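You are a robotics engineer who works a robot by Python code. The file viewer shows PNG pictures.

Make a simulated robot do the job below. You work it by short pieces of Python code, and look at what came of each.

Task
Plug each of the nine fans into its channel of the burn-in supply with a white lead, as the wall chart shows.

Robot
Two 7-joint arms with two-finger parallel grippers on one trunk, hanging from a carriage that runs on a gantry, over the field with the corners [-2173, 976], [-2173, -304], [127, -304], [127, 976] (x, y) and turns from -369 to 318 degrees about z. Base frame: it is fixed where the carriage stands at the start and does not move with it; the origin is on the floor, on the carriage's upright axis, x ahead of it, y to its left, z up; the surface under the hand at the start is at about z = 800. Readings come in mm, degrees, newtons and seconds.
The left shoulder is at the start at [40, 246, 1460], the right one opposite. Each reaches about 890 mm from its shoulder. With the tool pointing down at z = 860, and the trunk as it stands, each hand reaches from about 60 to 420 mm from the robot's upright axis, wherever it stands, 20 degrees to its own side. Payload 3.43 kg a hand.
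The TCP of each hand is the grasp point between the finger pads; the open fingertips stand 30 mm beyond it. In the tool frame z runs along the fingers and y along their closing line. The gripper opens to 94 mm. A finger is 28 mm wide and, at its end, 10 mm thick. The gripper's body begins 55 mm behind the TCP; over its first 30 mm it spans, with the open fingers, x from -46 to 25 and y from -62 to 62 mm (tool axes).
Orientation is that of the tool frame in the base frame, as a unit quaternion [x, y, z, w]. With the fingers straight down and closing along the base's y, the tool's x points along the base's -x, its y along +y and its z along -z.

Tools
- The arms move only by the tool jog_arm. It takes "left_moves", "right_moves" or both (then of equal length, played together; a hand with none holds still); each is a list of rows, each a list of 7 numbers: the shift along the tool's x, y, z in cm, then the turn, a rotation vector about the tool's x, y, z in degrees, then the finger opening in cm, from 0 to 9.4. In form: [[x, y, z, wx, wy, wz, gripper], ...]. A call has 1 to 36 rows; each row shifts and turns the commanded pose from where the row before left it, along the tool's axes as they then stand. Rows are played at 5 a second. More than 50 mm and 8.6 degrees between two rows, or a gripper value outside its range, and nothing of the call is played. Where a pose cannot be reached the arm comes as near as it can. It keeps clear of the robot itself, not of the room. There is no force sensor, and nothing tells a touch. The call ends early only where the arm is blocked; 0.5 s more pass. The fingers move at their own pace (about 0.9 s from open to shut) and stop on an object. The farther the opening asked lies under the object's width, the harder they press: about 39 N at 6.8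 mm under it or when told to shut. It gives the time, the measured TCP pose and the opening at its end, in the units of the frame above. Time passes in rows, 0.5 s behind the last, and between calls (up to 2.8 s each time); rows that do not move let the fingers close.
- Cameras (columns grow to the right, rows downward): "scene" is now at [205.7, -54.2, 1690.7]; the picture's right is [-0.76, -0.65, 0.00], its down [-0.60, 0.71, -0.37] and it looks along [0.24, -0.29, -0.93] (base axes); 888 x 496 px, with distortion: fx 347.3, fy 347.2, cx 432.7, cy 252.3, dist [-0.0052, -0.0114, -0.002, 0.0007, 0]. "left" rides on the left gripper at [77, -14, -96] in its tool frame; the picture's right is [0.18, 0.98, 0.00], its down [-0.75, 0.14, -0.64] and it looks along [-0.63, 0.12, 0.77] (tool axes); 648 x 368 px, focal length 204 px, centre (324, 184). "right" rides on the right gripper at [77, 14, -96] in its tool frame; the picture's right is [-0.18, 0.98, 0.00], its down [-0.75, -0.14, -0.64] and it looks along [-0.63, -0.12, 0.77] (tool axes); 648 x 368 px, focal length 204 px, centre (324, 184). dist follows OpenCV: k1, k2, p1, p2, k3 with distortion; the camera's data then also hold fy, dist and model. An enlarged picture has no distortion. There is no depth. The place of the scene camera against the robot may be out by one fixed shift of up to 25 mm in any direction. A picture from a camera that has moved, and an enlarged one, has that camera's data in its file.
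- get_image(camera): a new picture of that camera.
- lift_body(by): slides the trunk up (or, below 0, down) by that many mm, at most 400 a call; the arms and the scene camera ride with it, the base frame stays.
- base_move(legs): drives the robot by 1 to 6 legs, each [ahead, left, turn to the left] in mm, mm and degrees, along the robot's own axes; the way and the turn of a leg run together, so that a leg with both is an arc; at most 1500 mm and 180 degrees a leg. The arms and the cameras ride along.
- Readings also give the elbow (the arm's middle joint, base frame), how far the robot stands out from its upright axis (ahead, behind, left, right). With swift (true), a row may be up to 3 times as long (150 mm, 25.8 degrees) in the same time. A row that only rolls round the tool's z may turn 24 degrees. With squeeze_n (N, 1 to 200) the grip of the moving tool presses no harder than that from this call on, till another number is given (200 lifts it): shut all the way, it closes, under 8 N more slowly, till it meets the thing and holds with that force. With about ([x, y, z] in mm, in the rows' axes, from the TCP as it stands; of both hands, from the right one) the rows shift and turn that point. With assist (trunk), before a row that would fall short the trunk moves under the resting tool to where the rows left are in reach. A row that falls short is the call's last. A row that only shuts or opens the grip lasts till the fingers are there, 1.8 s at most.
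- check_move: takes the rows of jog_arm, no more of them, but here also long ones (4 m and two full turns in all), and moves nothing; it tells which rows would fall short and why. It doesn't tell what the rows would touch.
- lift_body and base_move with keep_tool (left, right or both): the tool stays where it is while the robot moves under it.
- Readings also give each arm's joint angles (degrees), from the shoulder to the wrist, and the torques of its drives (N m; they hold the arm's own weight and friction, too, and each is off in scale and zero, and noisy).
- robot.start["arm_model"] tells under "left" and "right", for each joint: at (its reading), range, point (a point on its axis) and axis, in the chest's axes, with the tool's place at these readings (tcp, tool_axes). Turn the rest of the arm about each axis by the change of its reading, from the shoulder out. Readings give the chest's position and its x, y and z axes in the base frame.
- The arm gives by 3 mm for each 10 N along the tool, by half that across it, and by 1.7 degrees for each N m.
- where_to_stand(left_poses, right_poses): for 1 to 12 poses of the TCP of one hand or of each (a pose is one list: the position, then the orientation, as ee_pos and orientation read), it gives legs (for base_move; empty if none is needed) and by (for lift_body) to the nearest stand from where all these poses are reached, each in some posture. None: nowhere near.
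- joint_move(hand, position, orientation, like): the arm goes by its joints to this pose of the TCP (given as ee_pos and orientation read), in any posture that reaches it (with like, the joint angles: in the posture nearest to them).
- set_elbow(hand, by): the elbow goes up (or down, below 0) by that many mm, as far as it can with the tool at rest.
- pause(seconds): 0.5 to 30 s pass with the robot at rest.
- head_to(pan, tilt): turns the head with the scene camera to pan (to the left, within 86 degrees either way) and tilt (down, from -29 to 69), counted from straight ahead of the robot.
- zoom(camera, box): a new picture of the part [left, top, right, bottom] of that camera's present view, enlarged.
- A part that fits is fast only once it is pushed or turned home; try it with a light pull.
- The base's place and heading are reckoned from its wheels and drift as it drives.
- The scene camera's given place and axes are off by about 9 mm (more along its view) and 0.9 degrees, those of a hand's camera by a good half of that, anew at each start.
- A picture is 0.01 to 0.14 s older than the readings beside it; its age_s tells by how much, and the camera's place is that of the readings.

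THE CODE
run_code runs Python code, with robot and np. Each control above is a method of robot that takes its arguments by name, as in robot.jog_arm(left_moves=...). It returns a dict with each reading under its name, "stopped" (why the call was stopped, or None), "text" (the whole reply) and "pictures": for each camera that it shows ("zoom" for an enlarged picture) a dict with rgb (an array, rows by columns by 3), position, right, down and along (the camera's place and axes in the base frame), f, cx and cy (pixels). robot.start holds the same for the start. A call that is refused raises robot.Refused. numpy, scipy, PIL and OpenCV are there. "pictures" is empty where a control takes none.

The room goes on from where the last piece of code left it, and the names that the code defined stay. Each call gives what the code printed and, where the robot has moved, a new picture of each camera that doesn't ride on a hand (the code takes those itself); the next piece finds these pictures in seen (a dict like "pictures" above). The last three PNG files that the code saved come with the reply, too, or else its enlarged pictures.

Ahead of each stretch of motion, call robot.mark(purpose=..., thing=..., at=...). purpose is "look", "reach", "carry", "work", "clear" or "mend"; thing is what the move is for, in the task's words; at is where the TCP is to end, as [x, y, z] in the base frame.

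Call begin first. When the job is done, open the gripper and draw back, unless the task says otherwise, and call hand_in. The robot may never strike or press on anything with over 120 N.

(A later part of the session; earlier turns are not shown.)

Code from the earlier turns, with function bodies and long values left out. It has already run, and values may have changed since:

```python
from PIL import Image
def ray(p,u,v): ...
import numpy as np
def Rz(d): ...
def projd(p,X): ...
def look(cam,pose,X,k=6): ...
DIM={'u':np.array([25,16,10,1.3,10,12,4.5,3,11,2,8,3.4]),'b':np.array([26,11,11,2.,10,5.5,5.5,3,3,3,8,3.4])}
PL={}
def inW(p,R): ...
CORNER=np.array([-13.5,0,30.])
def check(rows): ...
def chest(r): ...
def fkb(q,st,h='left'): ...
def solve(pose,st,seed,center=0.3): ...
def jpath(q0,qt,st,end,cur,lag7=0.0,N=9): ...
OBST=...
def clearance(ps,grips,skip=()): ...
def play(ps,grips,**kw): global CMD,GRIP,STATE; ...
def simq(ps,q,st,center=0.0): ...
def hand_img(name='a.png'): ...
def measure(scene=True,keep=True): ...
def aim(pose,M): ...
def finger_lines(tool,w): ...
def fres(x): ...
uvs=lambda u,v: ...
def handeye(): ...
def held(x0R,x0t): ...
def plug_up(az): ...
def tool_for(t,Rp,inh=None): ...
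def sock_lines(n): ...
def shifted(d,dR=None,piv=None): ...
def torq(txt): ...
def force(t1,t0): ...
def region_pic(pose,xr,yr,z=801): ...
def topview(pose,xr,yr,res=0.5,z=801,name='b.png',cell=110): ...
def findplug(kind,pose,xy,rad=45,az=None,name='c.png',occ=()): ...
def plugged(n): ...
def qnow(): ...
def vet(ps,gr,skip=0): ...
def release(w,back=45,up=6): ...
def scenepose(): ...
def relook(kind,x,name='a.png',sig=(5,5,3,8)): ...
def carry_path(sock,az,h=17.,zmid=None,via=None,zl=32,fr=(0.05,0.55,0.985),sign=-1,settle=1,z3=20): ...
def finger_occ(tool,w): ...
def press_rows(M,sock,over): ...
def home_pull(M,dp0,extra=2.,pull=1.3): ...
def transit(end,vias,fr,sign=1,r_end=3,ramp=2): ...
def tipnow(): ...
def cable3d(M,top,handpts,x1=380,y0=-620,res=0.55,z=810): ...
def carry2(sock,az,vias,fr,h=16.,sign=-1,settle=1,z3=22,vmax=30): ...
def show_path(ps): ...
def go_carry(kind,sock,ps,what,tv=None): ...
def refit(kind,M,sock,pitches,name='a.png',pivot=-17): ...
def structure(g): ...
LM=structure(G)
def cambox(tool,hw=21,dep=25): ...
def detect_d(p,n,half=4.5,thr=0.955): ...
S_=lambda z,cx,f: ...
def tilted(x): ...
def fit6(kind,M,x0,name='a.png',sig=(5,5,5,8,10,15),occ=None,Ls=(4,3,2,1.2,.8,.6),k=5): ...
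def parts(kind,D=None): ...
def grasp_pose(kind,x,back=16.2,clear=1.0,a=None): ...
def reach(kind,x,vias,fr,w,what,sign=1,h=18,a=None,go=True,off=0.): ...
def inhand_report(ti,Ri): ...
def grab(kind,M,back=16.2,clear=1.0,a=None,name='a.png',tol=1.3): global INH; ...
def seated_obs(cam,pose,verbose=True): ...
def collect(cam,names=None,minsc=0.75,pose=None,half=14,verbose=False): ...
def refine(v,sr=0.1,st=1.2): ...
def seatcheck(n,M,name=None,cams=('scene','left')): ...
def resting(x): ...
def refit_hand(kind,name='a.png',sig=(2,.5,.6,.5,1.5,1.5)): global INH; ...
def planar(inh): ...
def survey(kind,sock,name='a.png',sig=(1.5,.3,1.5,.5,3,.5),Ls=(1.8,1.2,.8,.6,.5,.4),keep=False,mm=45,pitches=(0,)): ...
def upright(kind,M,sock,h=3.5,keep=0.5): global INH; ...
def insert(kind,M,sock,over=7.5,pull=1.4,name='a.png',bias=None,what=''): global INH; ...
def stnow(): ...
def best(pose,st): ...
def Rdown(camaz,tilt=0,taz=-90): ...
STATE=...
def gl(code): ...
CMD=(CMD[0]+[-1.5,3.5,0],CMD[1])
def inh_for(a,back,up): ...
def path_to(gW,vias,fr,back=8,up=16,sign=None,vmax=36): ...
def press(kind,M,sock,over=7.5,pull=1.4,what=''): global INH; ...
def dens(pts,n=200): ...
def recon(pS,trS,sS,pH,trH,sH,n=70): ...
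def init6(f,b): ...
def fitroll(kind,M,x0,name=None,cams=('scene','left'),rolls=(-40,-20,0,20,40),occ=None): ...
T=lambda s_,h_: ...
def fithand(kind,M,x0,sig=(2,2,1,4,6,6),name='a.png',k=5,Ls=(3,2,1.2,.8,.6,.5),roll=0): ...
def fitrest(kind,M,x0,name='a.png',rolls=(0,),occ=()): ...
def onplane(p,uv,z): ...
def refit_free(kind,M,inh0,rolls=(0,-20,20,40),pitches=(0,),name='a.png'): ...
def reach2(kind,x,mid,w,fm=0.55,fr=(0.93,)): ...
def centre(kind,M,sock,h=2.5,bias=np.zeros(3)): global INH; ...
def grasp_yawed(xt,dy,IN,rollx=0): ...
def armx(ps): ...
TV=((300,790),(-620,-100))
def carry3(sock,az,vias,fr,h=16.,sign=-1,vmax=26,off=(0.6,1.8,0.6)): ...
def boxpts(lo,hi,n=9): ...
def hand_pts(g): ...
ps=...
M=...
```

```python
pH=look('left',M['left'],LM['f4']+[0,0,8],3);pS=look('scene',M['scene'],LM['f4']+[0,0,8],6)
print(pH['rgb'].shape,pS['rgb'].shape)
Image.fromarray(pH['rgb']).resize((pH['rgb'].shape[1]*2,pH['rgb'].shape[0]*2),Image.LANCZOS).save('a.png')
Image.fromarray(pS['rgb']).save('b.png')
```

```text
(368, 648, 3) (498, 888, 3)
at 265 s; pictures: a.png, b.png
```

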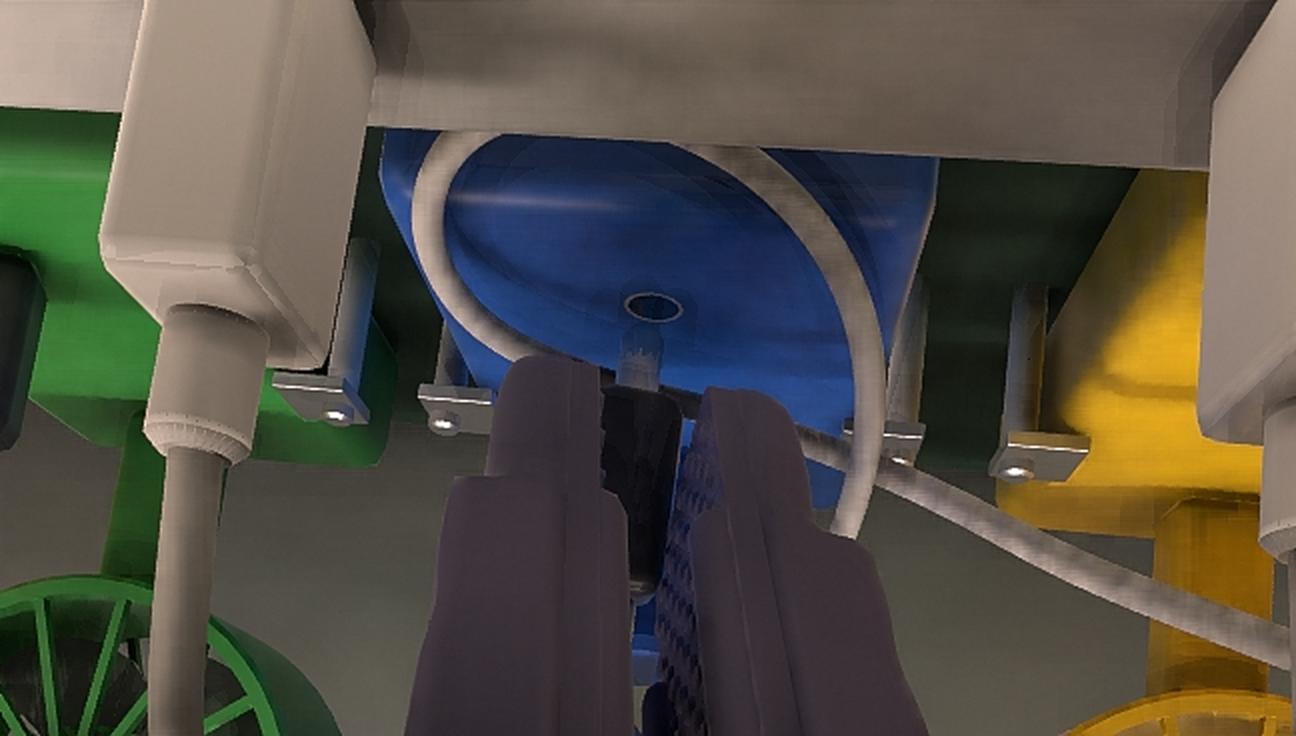

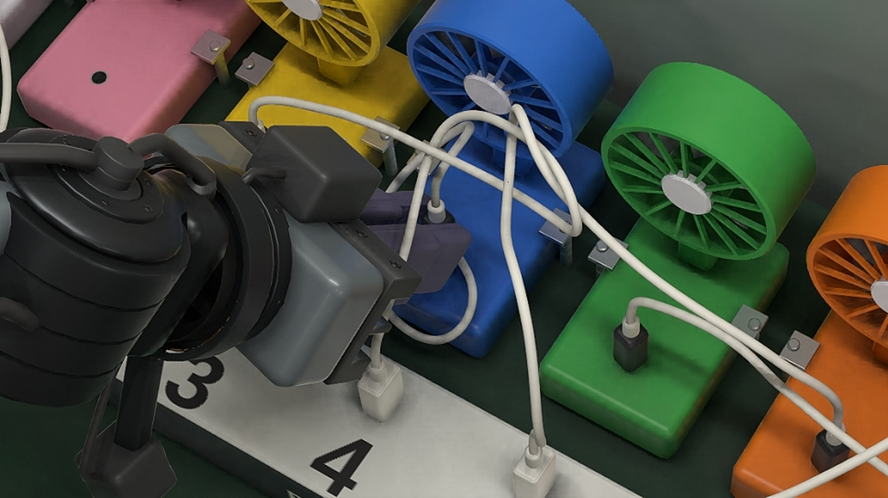

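```python
trS=[(462,259),(470,278),(473,300),(468,320)]
trH=[(700,410),(610,380),(520,345),(470,315),(440,275),(428,220),(435,170),(460,140)]
X,E=recon(pS,trS,1,pH,trH,2,n=12)
print(np.c_[X-LM['f4'],E].round(1))
# rays behind the plug
for uv in [(520,345),(610,378),(690,408),(830,450),(900,480)]:
    o,d=ray(pH,uv[0]/2,uv[1]/2)
    print(uv,[ (o+d*((LM['f4'][1]+dy-o[1])/d[1])-LM['f4']).round(1).tolist() for dy in (-4,-8,-12,-16,-22)])
p,R=M['tool']
for sy in(-1,1):
  for c in([14,5.5*sy,30],[14,15.5*sy,30],[-14,5.5*sy,30]): print(c,(p+R@np.array(c)-LM['f4']).round(1))
print(CORNER,DIM)
```

```text
[[ -9.4  -0.4   8.7   0. ]
 [-11.6   1.    8.6   0. ]
 [-13.7   2.5   8.5   0. ]
 [-15.8   4.2   8.3   0. ]
 [-17.7   6.    8.2   0. ]
 [-19.5   7.9   7.9   0. ]
 [-21.1   9.7   7.5   0. ]
 [-22.4  11.6   6.8   0.1]
 [-23.4  13.6   5.9   0. ]
 [-24.1  15.5   4.8   0. ]
 [-24.5  17.4   3.4   0. ]
 [-24.6  19.4   2.    0. ]]
(520, 345) [[-17.6, -4.0, 4.6], [-18.5, -8.0, 2.8], [-19.5, -12.0, 1.0], [-20.4, -16.0, -0.8], [-21.9, -22.0, -3.5]]
(610, 378) [[-5.1, -4.0, 8.3], [-5.7, -8.0, 6.5], [-6.3, -12.0, 4.8], [-6.9, -16.0, 3.1], [-7.8, -22.0, 0.5]]
(690, 408) [[5.8, -4.0, 11.5], [5.5, -8.0, 9.8], [5.2, -12.0, 8.2], [4.9, -16.0, 6.6], [4.4, -22.0, 4.1]]
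(830, 450) [[24.2, -4.0, 15.6], [24.4, -8.0, 14.0], [24.5, -12.0, 12.5], [24.7, -16.0, 11.0], [24.9, -22.0, 8.7]]
(900, 480) [[33.3, -4.0, 18.7], [33.7, -8.0, 17.3], [34.1, -12.0, 15.8], [34.5, -16.0, 14.4], [35.1, -22.0, 12.2]]
[14, -5.5, 30] [-2.2 19.1 16.5]
[14, -15.5, 30] [-11.9  21.5  16.6]
[-14, -5.5, 30] [-7.2 -1.1 35.3]
[14, 5.5, 30] [ 8.5 16.4 16.5]
[14, 15.5, 30] [18.2 13.9 16.5]
[-14, 5.5, 30] [ 3.4 -3.8 35.2]
[-13.5   0.   30. ] {'u': array([25.6 , 16.  , 11.  ,  1.7 ,  9.3 , 12.  ,  4.6 ,  2.6 , 10.7 ,  1.8 ,  8.8 ,  3.48]), 'b': array([25.3 , 11.6 , 11.8 ,  2.4 ,  9.55,  5.5 ,  5.5 ,  2.4 ,  3.25,  3.  ,  9.  ,  3.49])}
at 265 s; pictures: none, as the robot has not moved
```

```python
d0=-(M['tip']-LM['f4']);d0[2]=0
ps=[shifted(np.array(v,float)) for v in [(-1.5,-5,-1),(-4.5,-13,-1.5),(-6,-19,-1.5),(-6,-19,-1.5),(-3,-11,-1.3),tuple(d0+[0,0,-1]),tuple(d0+[0,0,-1])]]
vet(ps,11)
for i in (0,2,5): print(clearance([ps[i]],[11]))
```

```text
7 rows; every row is in reach {'finger': (11.3, 'head4', 2), 'body': (23.4, 'plug_c4', 3), 'cam': (27.7, 'plug_c3', 3)}
{'finger': (14.8, 'plug_c4', 0), 'body': (23.9, 'plug_c3', 0), 'cam': (36.9, 'supply', 0)}
{'finger': (11.6, 'head4', 0), 'body': (23.4, 'plug_c4', 0), 'cam': (27.7, 'plug_c3', 0)}
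{'finger': (13.6, 'plug_c4', 0), 'body': (23.9, 'plug_c3', 0), 'cam': (38.8, 'supply', 0)}
at 265 s; pictures: scene
```

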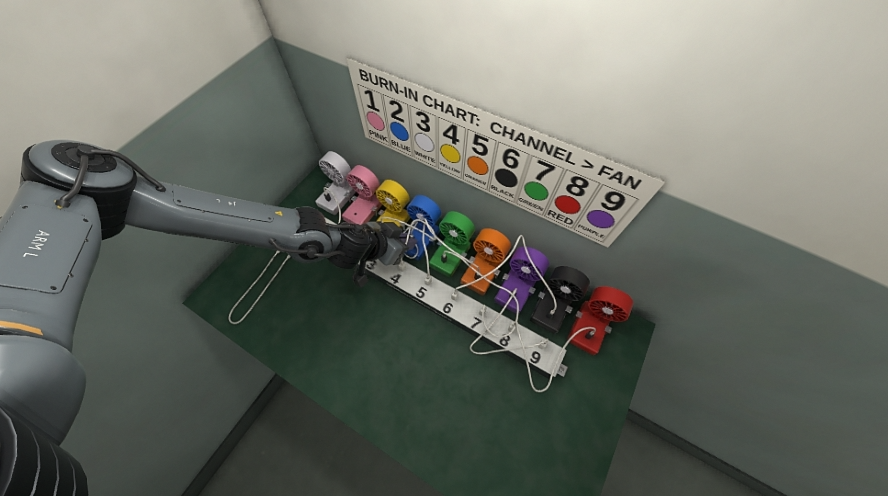

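```python
INH=M['inh']
robot.mark(purpose='mend',thing='push the lead out from under the barrel plug at the blue fan',at=ps[-1][0].tolist())
play(ps,0);M=survey('b','f4',sig=(1,.3,1,.5,1,.5))
pH=look('left',M['left'],LM['f4']+[0,0,8],3);pS=look('scene',M['scene'],LM['f4']+[0,0,8],6)
Image.fromarray(pH['rgb']).resize((pH['rgb'].shape[1]*2,pH['rgb'].shape[0]*2),Image.LANCZOS).save('b.png')
Image.fromarray(pS['rgb']).save('c.png')
```

```text
t 266.8 stopped None err [-3.14  0.1   0.2 ] [ 0.25  0.09 -0.33] grip 11.0 q [69.2, 58.3, -118.3, 96.1, -0.9, -24.7, 94.7] elbow [616.6, -195.8, 1269.8] chest z 1356.3
seated f5 [0.07 1.16 0.12] [(176, 0.69)]
seated c5 [-0.62  1.89  0.19] [(292, 0.54)]
seated c4 [-0.42  1.86 -1.06] [(191, 0.64)]
seated f3 [-0.64  2.   -0.05] [(187, 0.29)]
seated c3 [-0.53  1.98  0.75] [(209, 0.5)]
landmarks (4, 1.33) (21, 0.35) tool - commanded [-2.48  0.05 -1.27] [ 0.23  0.14 -0.25]
fit [-0.1   0.09  0.09  0.05 -0.38  0.04] [0.2  0.11 0.37 0.49 0.66 0.36] [(83, 0.58), (26, 0.62)]
tip - socket [-0.05 -0.35  3.53] face - socket [-0.05 -0.56 13.07] axis [ -0.04   1.26 -57.29] width dir [-55.52  14.18   0.35]
at 267 s; pictures: scene, a.png, b.png, c.png
```

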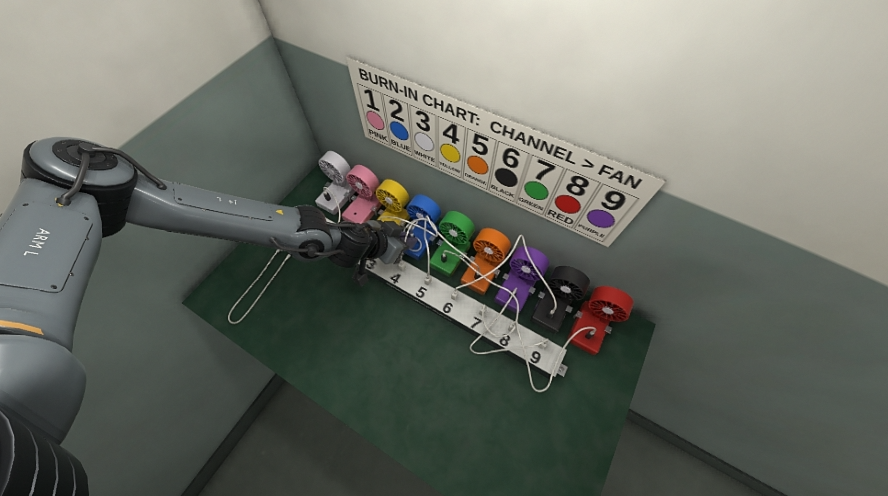

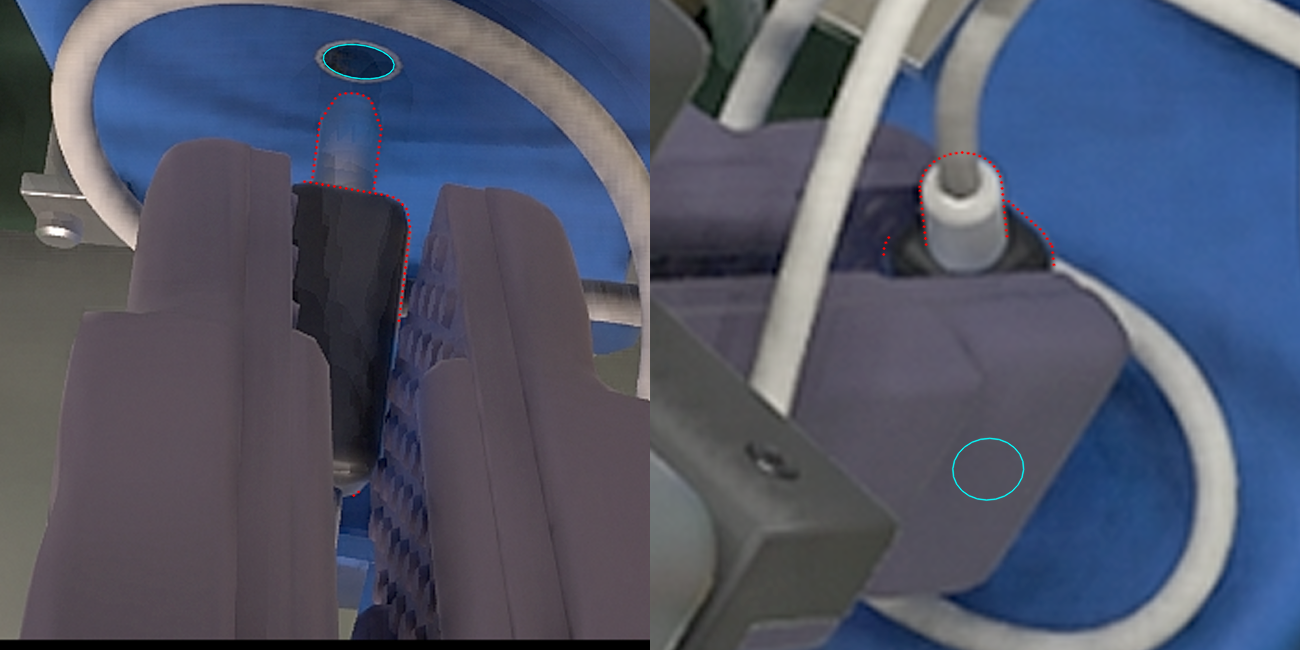

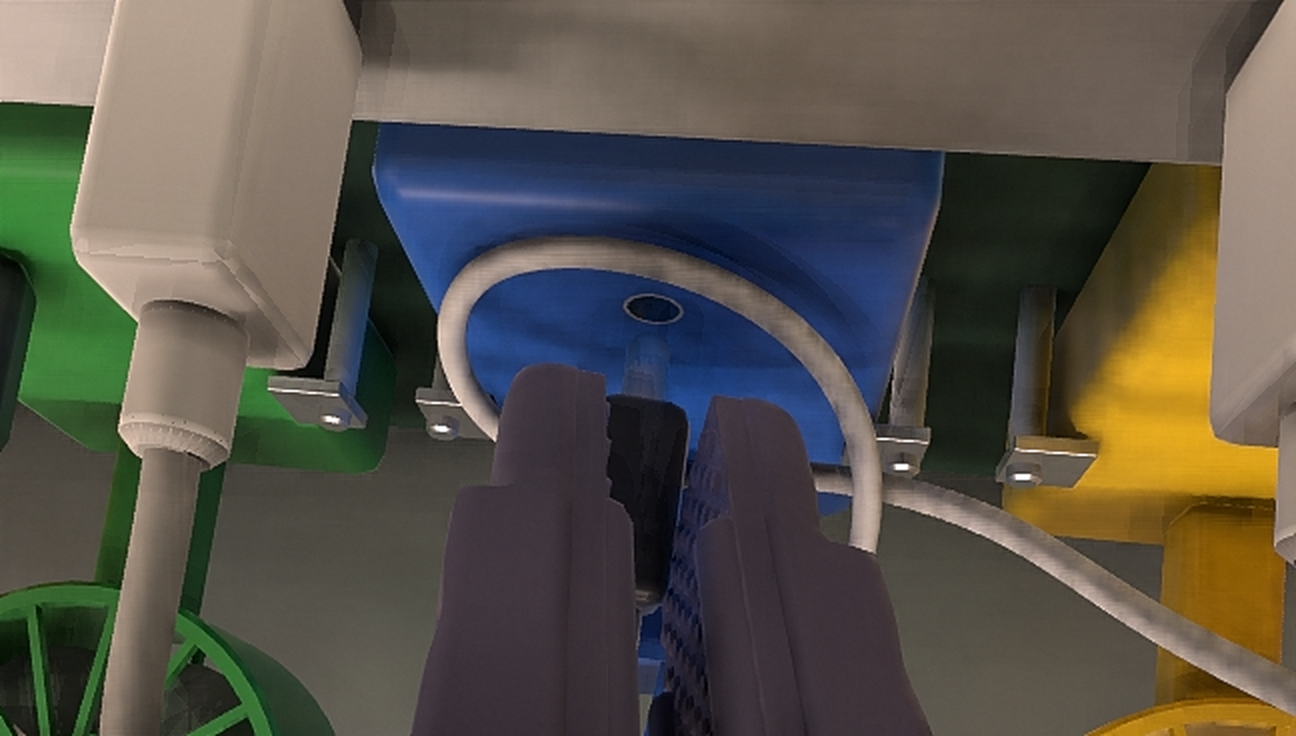

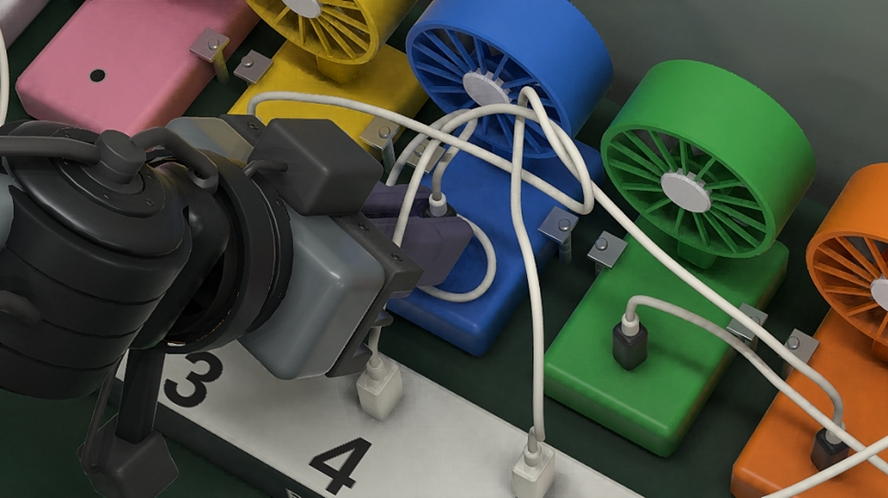

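```python
trS=[(462,218),(478,230),(490,250),(492,272),(483,291),(462,299),(440,295),(424,288)]
trH=[(500,440),(480,415),(460,380),(452,340),(460,300),(490,270),(540,254),(600,252),(660,262),(720,285),(780,322),(830,370),(860,430),(867,490)]
X,E=recon(pS,trS,1,pH,trH,2,n=16)
print(np.c_[X-LM['f4'],E].round(1))
for uv in [(660,262),(720,285),(780,322),(830,370),(860,430)]:
    o,d=ray(pH,uv[0]/2,uv[1]/2)
    print(uv,[ (o+d*((LM['f4'][1]+dy-o[1])/d[1])-LM['f4']).round(1).tolist() for dy in (18,14,10,5,0)])
p,R=M['tool']
for sy in(-1,1):
  for c in([14,5.5*sy,30],[14,15.5*sy,30]): print(c,(p+R@np.array(c)-M['tp']).round(1))
```

```text
[[ -5.6  -8.8  24.8  12. ]
 [ -9.   -9.7  22.3  11.7]
 [-12.4  -9.7  19.9   7.8]
 [-15.8  -8.9  17.8   3.8]
 [-19.   -7.2  15.9   0. ]
 [-21.6  -5.1  13.6   0.1]
 [-23.5  -2.5  11.1   0. ]
 [-24.5   0.4   8.    0.1]
 [-24.4   3.4   4.5   0.2]
 [-23.3   6.9   2.8   1. ]
 [-21.6  11.    3.8   1. ]
 [-18.6  13.9   4.1   0.3]
 [-14.6  15.2   2.9   0.1]
 [-10.3  15.9   2.1   0. ]
 [ -6.   16.3   1.9   0. ]
 [ -1.9  16.7   2.2   0. ]]
(660, 262) [[2.5, 18.0, 3.5], [1.9, 14.0, 1.3], [1.4, 10.0, -0.9], [0.8, 5.0, -3.6], [0.1, 0.0, -6.3]]
(720, 285) [[9.4, 18.0, 5.7], [9.1, 14.0, 3.6], [8.8, 10.0, 1.5], [8.4, 5.0, -1.1], [8.0, 0.0, -3.8]]
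(780, 322) [[16.3, 18.0, 9.5], [16.2, 14.0, 7.5], [16.2, 10.0, 5.6], [16.1, 5.0, 3.1], [16.0, 0.0, 0.6]]
(830, 370) [[22.2, 18.0, 14.6], [22.3, 14.0, 12.8], [22.4, 10.0, 10.9], [22.6, 5.0, 8.6], [22.7, 0.0, 6.3]]
(860, 430) [[26.0, 18.0, 21.0], [26.2, 14.0, 19.4], [26.5, 10.0, 17.8], [26.7, 5.0, 15.7], [27.0, 0.0, 13.7]]
[14, -5.5, 30] [-1.5 16.9  3. ]
[14, -15.5, 30] [-11.2  19.4   3. ]
[14, 5.5, 30] [ 9.2 14.2  2.9]
[14, 15.5, 30] [18.9 11.8  2.9]
at 267 s; pictures: none, as the robot has not moved
```

```python
fw=Rz(-104)[:,0]
M=insert('b',M,'f4',over=7.5,bias=-0.4*fw+[0,0,0.2],what='the barrel plug in the blue fan')
hand_img('b.png')
```

```text
t 268.9 stopped None err [-2.09 -0.53 -0.23] [ 0.45  0.25 -0.31] grip 10.8 q [67.3, 57.4, -117.8, 94.1, 0.1, -23.7, 94.2] elbow [614.8, -197.8, 1260.8] chest z 1356.0
force [3.64 4.78 6.53]
landmarks (4, 0.59) (20, 0.37) tool - commanded [-2.65 -0.26 -2.29] [ 0.38  0.25 -0.38]
fit [ 0.17 -0.06  0.21 -0.   -0.11  0.01] [0.23 0.11 0.47 0.5  1.16 0.43] [(41, 0.76), (23, 0.83)]
tip - socket [-0.09  0.44 -9.19] face - socket [-0.07  0.19  0.36] axis [ -0.13   1.52 -57.28] width dir [-55.48  14.3    0.51]
give [-0.16 -0.31 -1.02]
at 269 s; pictures: scene, a.png, b.png
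```

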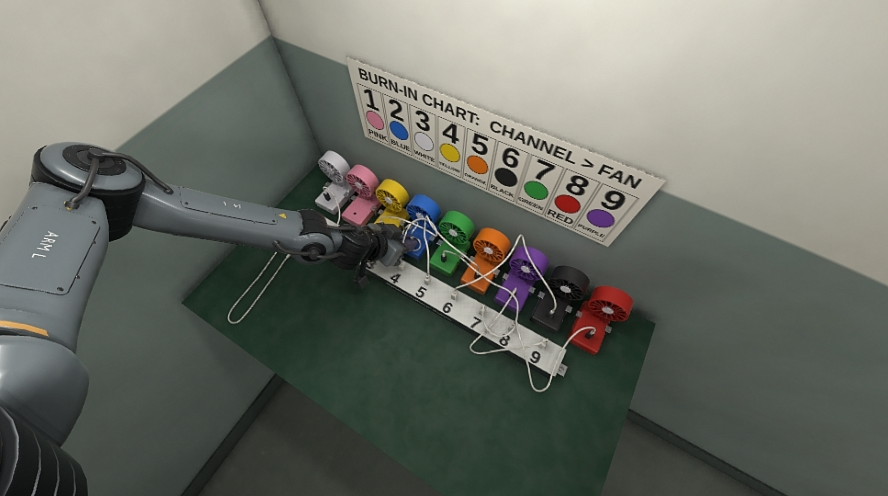

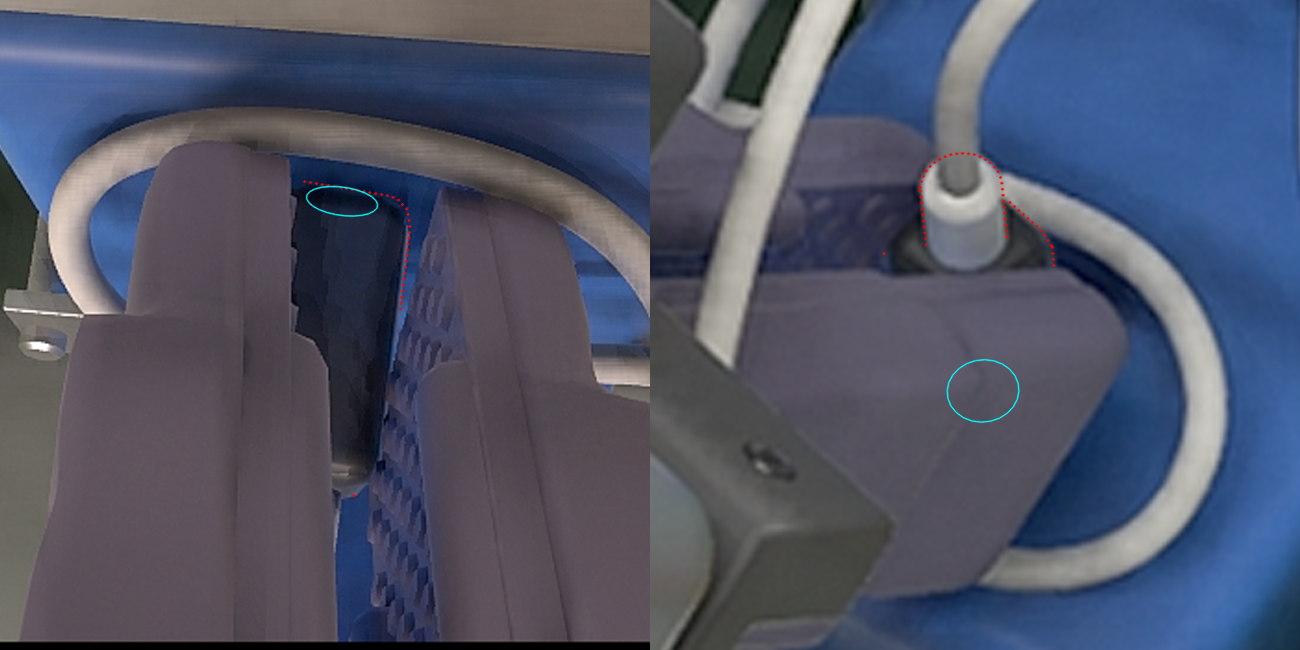

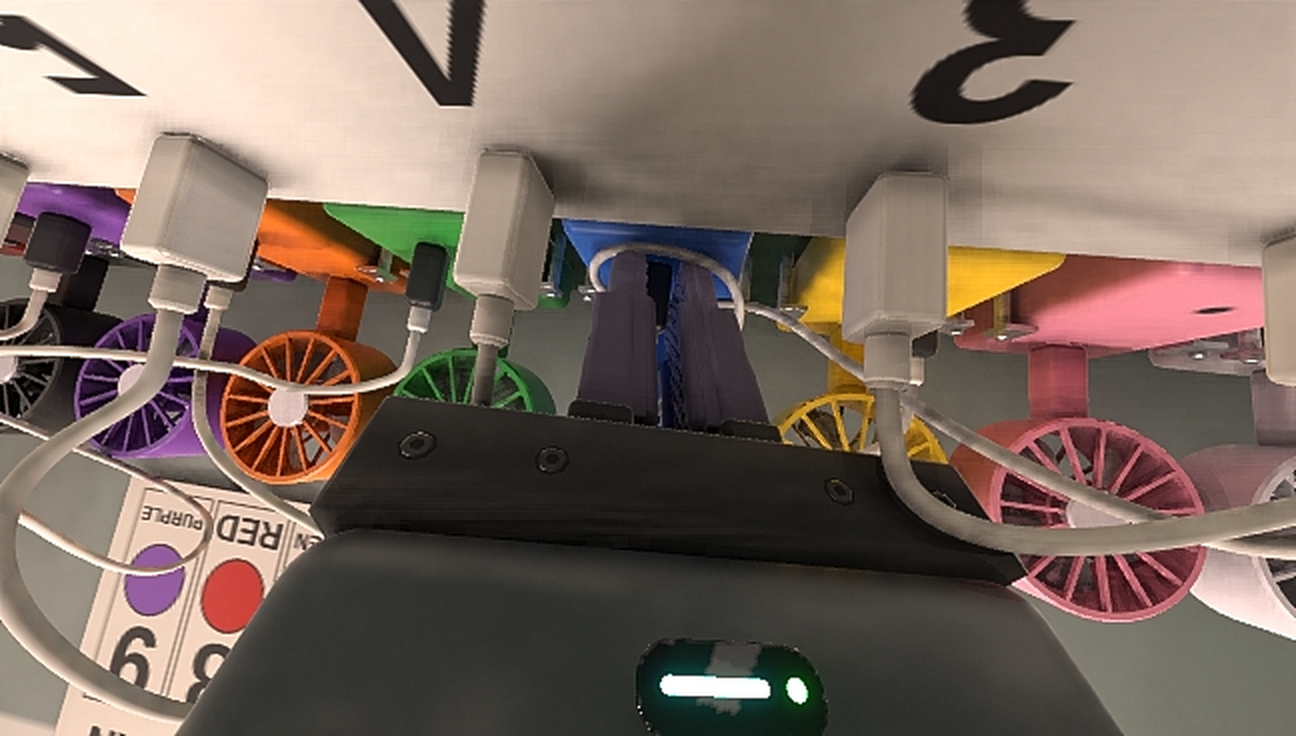

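```python
pH=look('left',M['left'],LM['f4']+[0,0,2],6)
uv=projd(pH,LM['f4']+[0,0,2]);im=pH['rgb'].astype(float)
u,v=np.round(uv).astype(int);cr=im[max(0,v-70):v+70,max(0,u-110):u+110]
cr=(np.clip(cr/120,0,1)**0.7*255).astype(np.uint8)
Image.fromarray(cr).resize((cr.shape[1]*5,cr.shape[0]*5),Image.LANCZOS).save('a.png')
end=(CMD[0]-CMD[1][:,2]*95+[0,0,22],CMD[1])
ps=[CMD]+[(CMD[0]+(end[0]-CMD[0])*f,CMD[1]) for f in(0.18,0.6,1)]
vet(ps,20)
```

```text
4 rows; every row is in reach {'finger': (4.5, 'plug_c4', 0), 'body': (12.4, 'plug_c3', 0), 'cam': (30.9, 'supply', 0)}
at 269 s; pictures: scene, a.png
```

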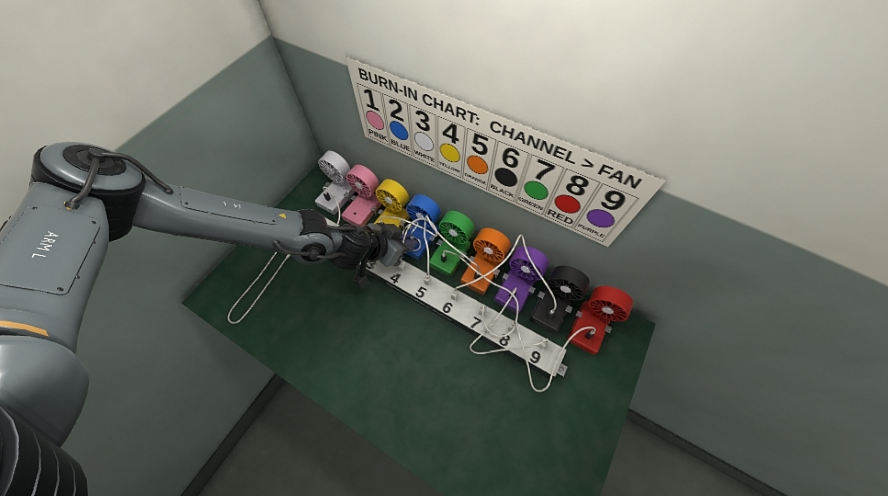

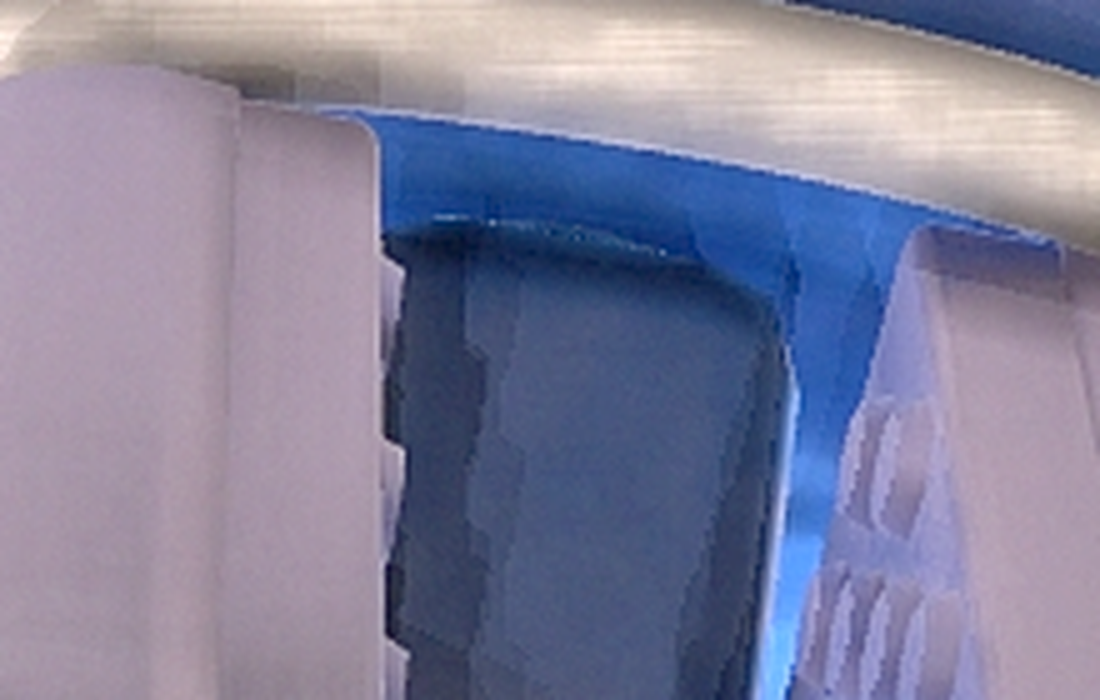

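```python
release(20,back=95,up=22);plugged('f4')
M=measure(keep=False)
ims=[seatcheck(n,M) for n in('f4','f5','f3')]
w=max(i.shape[1] for i in ims)
Image.fromarray(np.vstack([np.pad(i,((0,0),(0,w-i.shape[1]),(0,0))) for i in ims])).save('a.png')
hand_img('b.png');topview(M['scene'],*TV,0.55,name='c.png',z=810)
```

```text
t 270.8 stopped None err [-3.44 -1.12  1.35] [0.01 0.01 0.06] grip 19.6 q [75.8, 74.8, -117.5, 116.6, -7.4, -29.9, 91.6] elbow [664.9, -120.9, 1317.5] chest z 1357.6
seated c5 [-0.98  1.05 -1.94] [(240, 0.62)]
seated c4 [-0.87  0.74 -0.95] [(209, 0.55)]
seated c3 [-0.02  1.56  1.12] [(219, 0.36)]
seated c2 [-0.36  1.44 -0.42] [(263, 0.4)]
landmarks (2, 0.07) (20, 0.39) tool - commanded [-3.81 -1.06 -0.29] [-0.07  0.03  0.1 ]
seat f4 [-0.11  0.02  0.67 -0.53 -0.01 -2.32] sd z 0.19 [(59, 0.63), (140, 0.74)]
seat f5 [-0.27  0.39  0.01 -0.85  0.54 -0.37] sd z 0.15 [(57, 0.51), (136, 0.88)]
seat f3 [-0.07  0.03 -0.22 -0.55 -0.29  2.29] sd z 0.19 [(48, 0.48), (146, 0.45)]
at 271 s; pictures: scene, a.png, b.png, c.png
```

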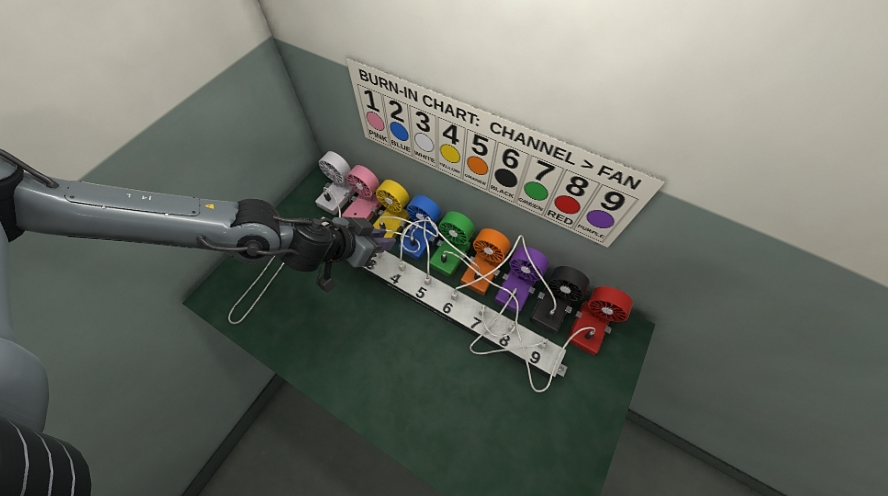

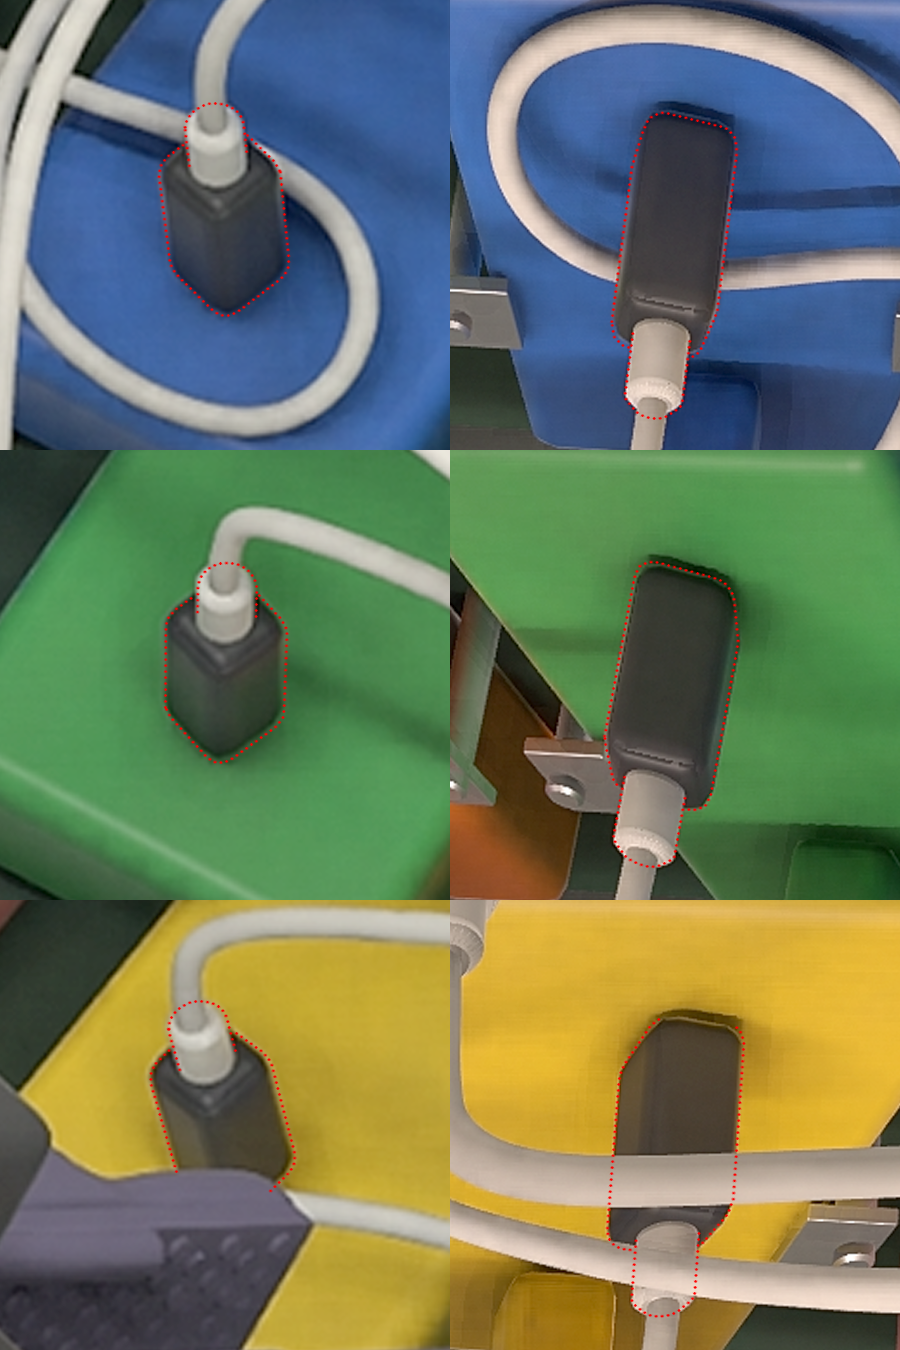

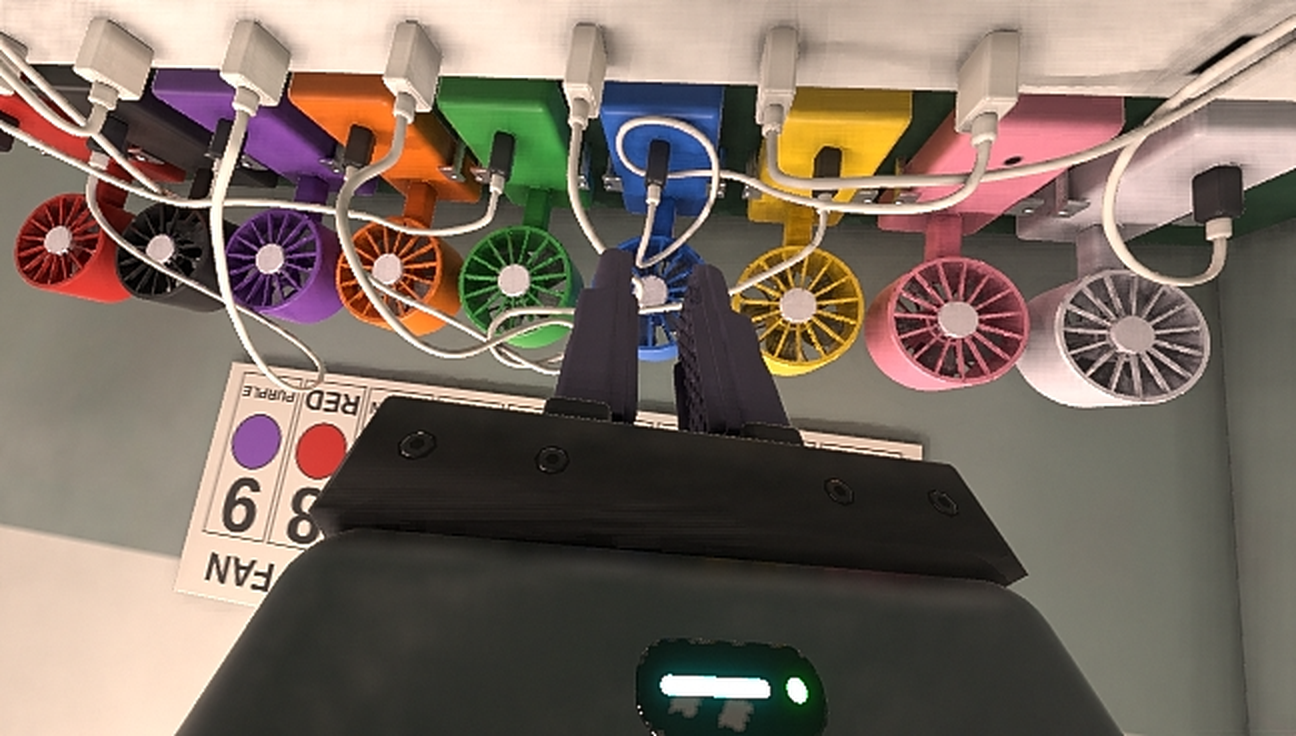

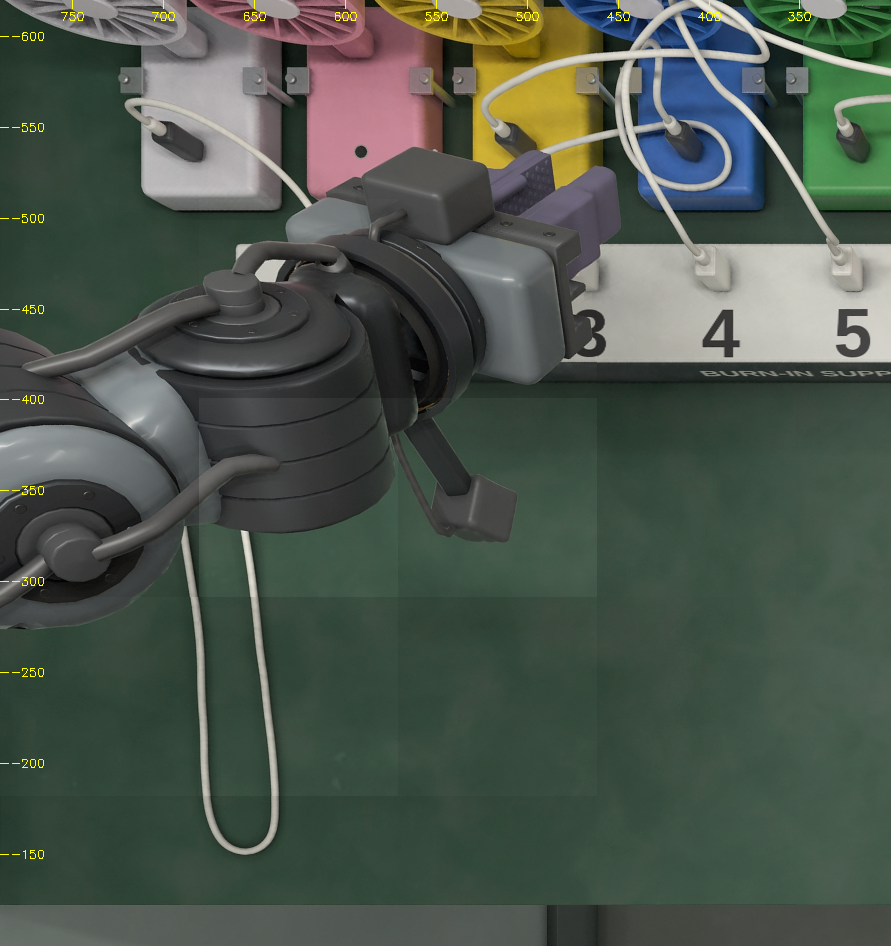

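```python
for n in ['f%d'%i for i in range(1,10)]: print(n,LM[n].round(2))
ims=[]
for n in('f6','f5','f4','f3','f1'):
    pH=look('left',M['left'],LM[n]+[0,0,2],6)
    uv=projd(pH,LM[n]+[0,0,2]);u,v=np.round(uv).astype(int);im=np.pad(pH['rgb'],((100,100),(100,100),(0,0)));cr=im[v+100-45:v+100+45,u+100-50:u+100+50]
    ims.append(np.array(Image.fromarray(cr).resize((400,360),Image.LANCZOS)))
Image.fromarray(np.vstack([np.hstack(ims[:3]),np.hstack(ims[3:]+[ims[0]*0])])).save('a.png')
for n in('f6','f5','f4','f3','f1','c2','c3','c4','c5','c6'): seatcheck(n,M,cams=('left',))
print()
for n in('f9','f8','f7','f6','f5','f4','f1'): seatcheck(n,M,cams=('scene',))
```

```text
f1 [ 675.   -531.94  821.01]
f2 [ 585.   -531.94  821.01]
f3 [ 495.   -531.94  821.01]
f4 [ 405.   -531.94  821.01]
f5 [ 315.   -531.94  821.01]
f6 [ 225.   -531.94  821.01]
f7 [ 135.   -531.94  821.01]
f8 [  45.   -531.94  821.01]
f9 [ -45.   -531.94  821.01]
seat f6 [-0.17  0.16  0.02 -0.29 -0.55 -3.34] sd z 0.19 [(136, 0.68)]
seat f5 [-0.38  0.24 -0.23  0.21 -0.1  -0.24] sd z 0.22 [(136, 0.88)]
seat f4 [-0.09  0.06  0.07  0.28 -0.12 -2.41] sd z 0.24 [(141, 0.86)]
seat f3 [-0.12 -0.08 -0.13  0.17 -0.02  3.13] sd z 0.27 [(137, 0.61)]
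seat f1 [ 0.06 -0.06  0.24 -0.18 -0.27 -0.6 ] sd z 0.15 [(190, 0.72)]
seat c2 [-0.05 -0.15 -0.31  0.36 -0.83  1.58] sd z 0.23 [(269, 0.69)]
seat c3 [-0.04  0.08 -0.32  0.68  1.37 -1.03] sd z 0.29 [(245, 0.71)]
seat c4 [-0.18  0.09 -0.21 -0.05 -0.37 -0.86] sd z 0.28 [(229, 0.6)]
seat c5 [-0.02  0.18 -0.11  1.22 -0.55 -0.61] sd z 0.21 [(229, 0.71)]
seat c6 [-0.06  0.18 -0.05  0.59 -1.51 -0.8 ] sd z 0.16 [(234, 0.64)]

seat f9 [ 0.09 -0.08  0.7   0.1   1.52 -0.58] sd z 0.72 [(67, 0.76)]
seat f8 [ 0.   -0.    0.02  0.06 -0.14  0.19] sd z 1.23 [(63, 0.44)]
seat f7 [-0.01 -0.02  0.64 -0.29  0.02 -0.09] sd z 1.04 [(61, 0.52)]
seat f6 [-0.08 -0.02 -0.28  0.06  0.05  0.05] sd z 1.06 [(57, 0.33)]
seat f5 [ 0.11  0.03  1.32 -0.86  0.44  0.06] sd z 0.78 [(57, 0.7)]
seat f4 [-0.01 -0.04  1.87 -0.34 -0.11  0.21] sd z 0.71 [(60, 0.67)]
seat f1 [ 0.03  0.03  0.17 -0.31  0.   -0.35] sd z 0.52 [(62, 0.76)]
at 271 s; pictures: a.png
```

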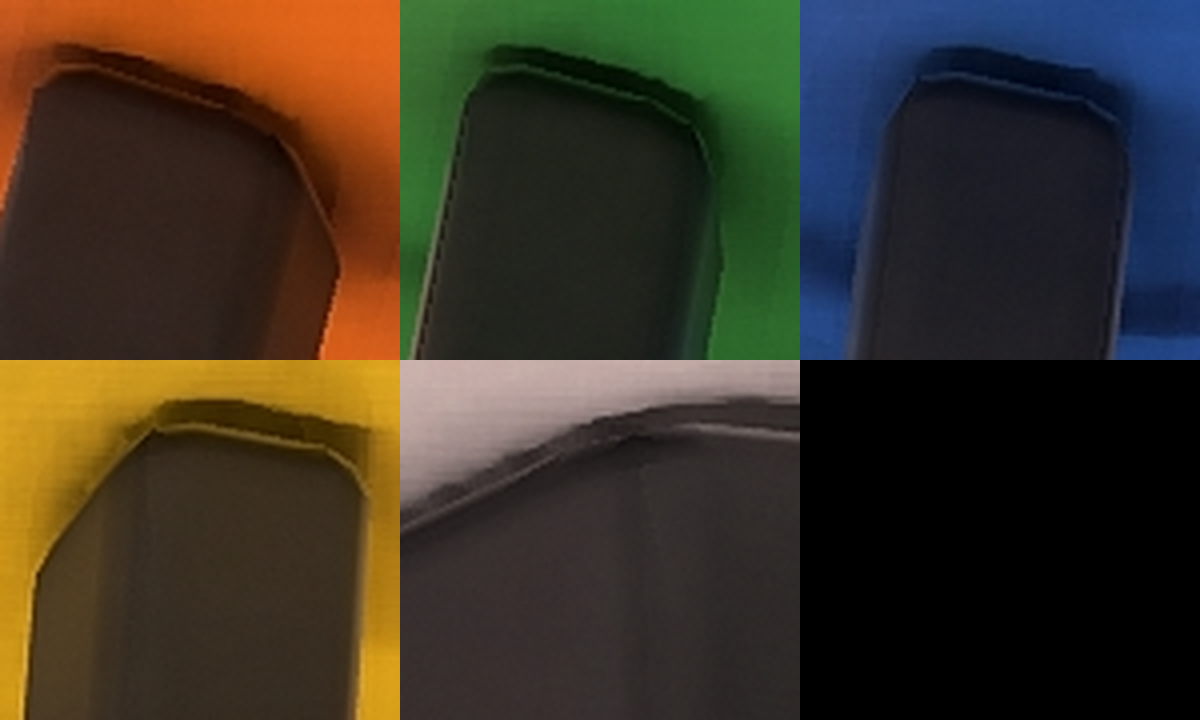

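```python
x=PL[('u',1)];print(x, inW(*CMD)[0]+inW(*CMD)[1]@[0,0,30])
ps=reach('u',x,[[520,-405,935],[610,-385,920],lambda B:B+[-3,-2,34]],(0.25,0.62,0.96),27,'',go=False)
print(armx(ps));print(simq(ps,np.array(STATE['left_joint angles']),stnow(),0.1).round())
print([(p+R@[0,0,30]).round().astype(int).tolist() for p,R in ps])
```

```text
[ 700.72 -377.3   800.3   -84.87] [ 424.5  -464.44  928.6 ]
23 rows; every row is in reach {'finger': (19.0, 'table', 21), 'body': (32.5, 'table', 22), 'cam': (54.4, 'wallX', 18)}
[669. 675. 679. 681. 683. 683. 684. 684. 684. 684. 684. 684. 684. 684. 684. 684. 683. 682. 680. 682. 687. 688. 688.]
[[  65.   78. -106.  117.  -10.  -29.   85.    0.]
 [  59.   81.  -99.  119.  -11.  -29.   75.    0.]
 [  53.   84.  -94.  120.  -10.  -29.   66.    0.]
 [  49.   87.  -90.  121.  -10.  -29.   56.    0.]
 [  44.   89.  -88.  121.   -8.  -29.   47.    0.]
 [  41.   90.  -85.  121.   -6.  -30.   38.    0.]
 [  37.   91.  -83.  121.   -4.  -30.   29.    0.]
 [  34.   92.  -82.  120.   -1.  -31.   20.    0.]
 [  31.   92.  -80.  119.    2.  -31.   10.    0.]
 [  28.   93.  -79.  119.    6.  -31.    0.    0.]
 [  25.   93.  -78.  118.   10.  -31.   -9.    0.]
 [  22.   93.  -78.  116.   14.  -30.  -19.    0.]
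 [  19.   93.  -77.  115.   18.  -29.  -29.    0.]
 [  16.   92.  -77.  112.   22.  -27.  -38.    0.]
 [  13.   92.  -76.  110.   26.  -24.  -46.    0.]
 [  11.   91.  -76.  106.   30.  -21.  -55.    0.]
 [   8.   90.  -76.  102.   33.  -18.  -63.    0.]
 [   6.   88.  -75.   98.   36.  -15.  -70.    0.]
 [   4.   85.  -75.   93.   39.  -11.  -78.    0.]
 [   3.   83.  -74.   89.   41.   -8.  -85.    0.]
 [   2.   79.  -74.   83.   42.   -5.  -90.    0.]
 [   1.   76.  -73.   80.   42.   -4.  -92.    0.]
 [   1.   76.  -72.   80.   42.   -4.  -92.    0.]]
[[436, -456, 932], [456, -442, 934], [475, -428, 934], [494, -417, 935], [511, -408, 935], [526, -403, 935], [539, -400, 934], [551, -397, 933], [563, -394, 931], [574, -392, 929], [585, -390, 926], [597, -388, 924], [609, -385, 920], [622, -383, 917], [637, -380, 911], [653, -378, 905], [668, -375, 896], [682, -373, 887], [692, -371, 875], [698, -369, 863], [701, -368, 840], [701, -367, 828], [701, -367, 828]]
at 271 s; pictures: scene
```

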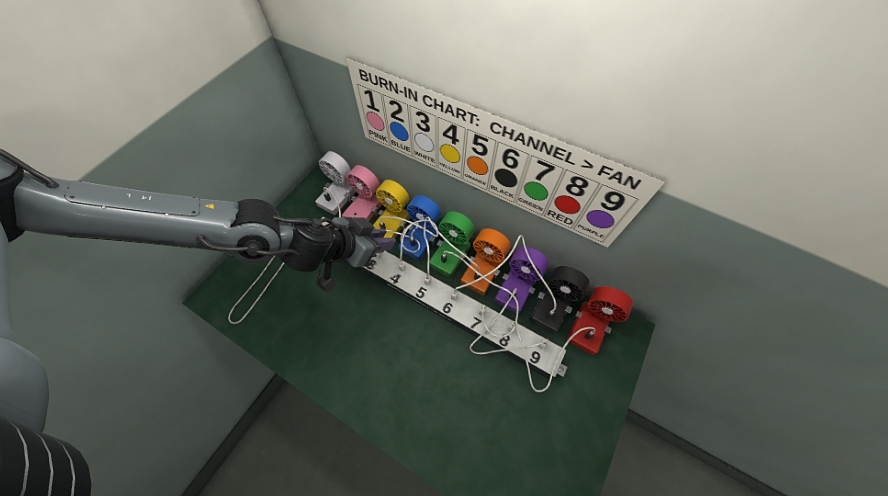

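```python
M=reach('u',x,[[520,-402,938],[612,-380,922],lambda B:B+[-3,-2,34]],(0.25,0.62,0.96),27,'the USB plug of the last white lead')
hand_img('b.png');topview(M['scene'],*TV,0.55,name='c.png',z=810)
```

```text
23 rows; every row is in reach {'finger': (19.0, 'table', 21), 'body': (32.5, 'table', 22), 'cam': (54.2, 'wallX', 17)}
t 275.7 stopped None err [-2.01 -1.48  0.07] [ 0.24 -0.15  0.1 ] grip 26.7 q [38.8, 75.0, -121.9, 78.1, 51.4, -11.4, -83.3] elbow [667.4, -72.2, 1259.5] chest z 1357.7
landmarks (10, 0.37) (27, 0.39) tool - commanded [-2.17 -1.51 -0.5 ] [ 0.46 -0.19  0.13]
hand camera [ 700.88 -376.52  801.36  -84.96] [0.1  0.34 0.61 0.22] [(126, 0.96)] shift [ 0.16  0.79  1.06 -0.09]
at 276 s; pictures: scene, a.png, b.png, c.png
```

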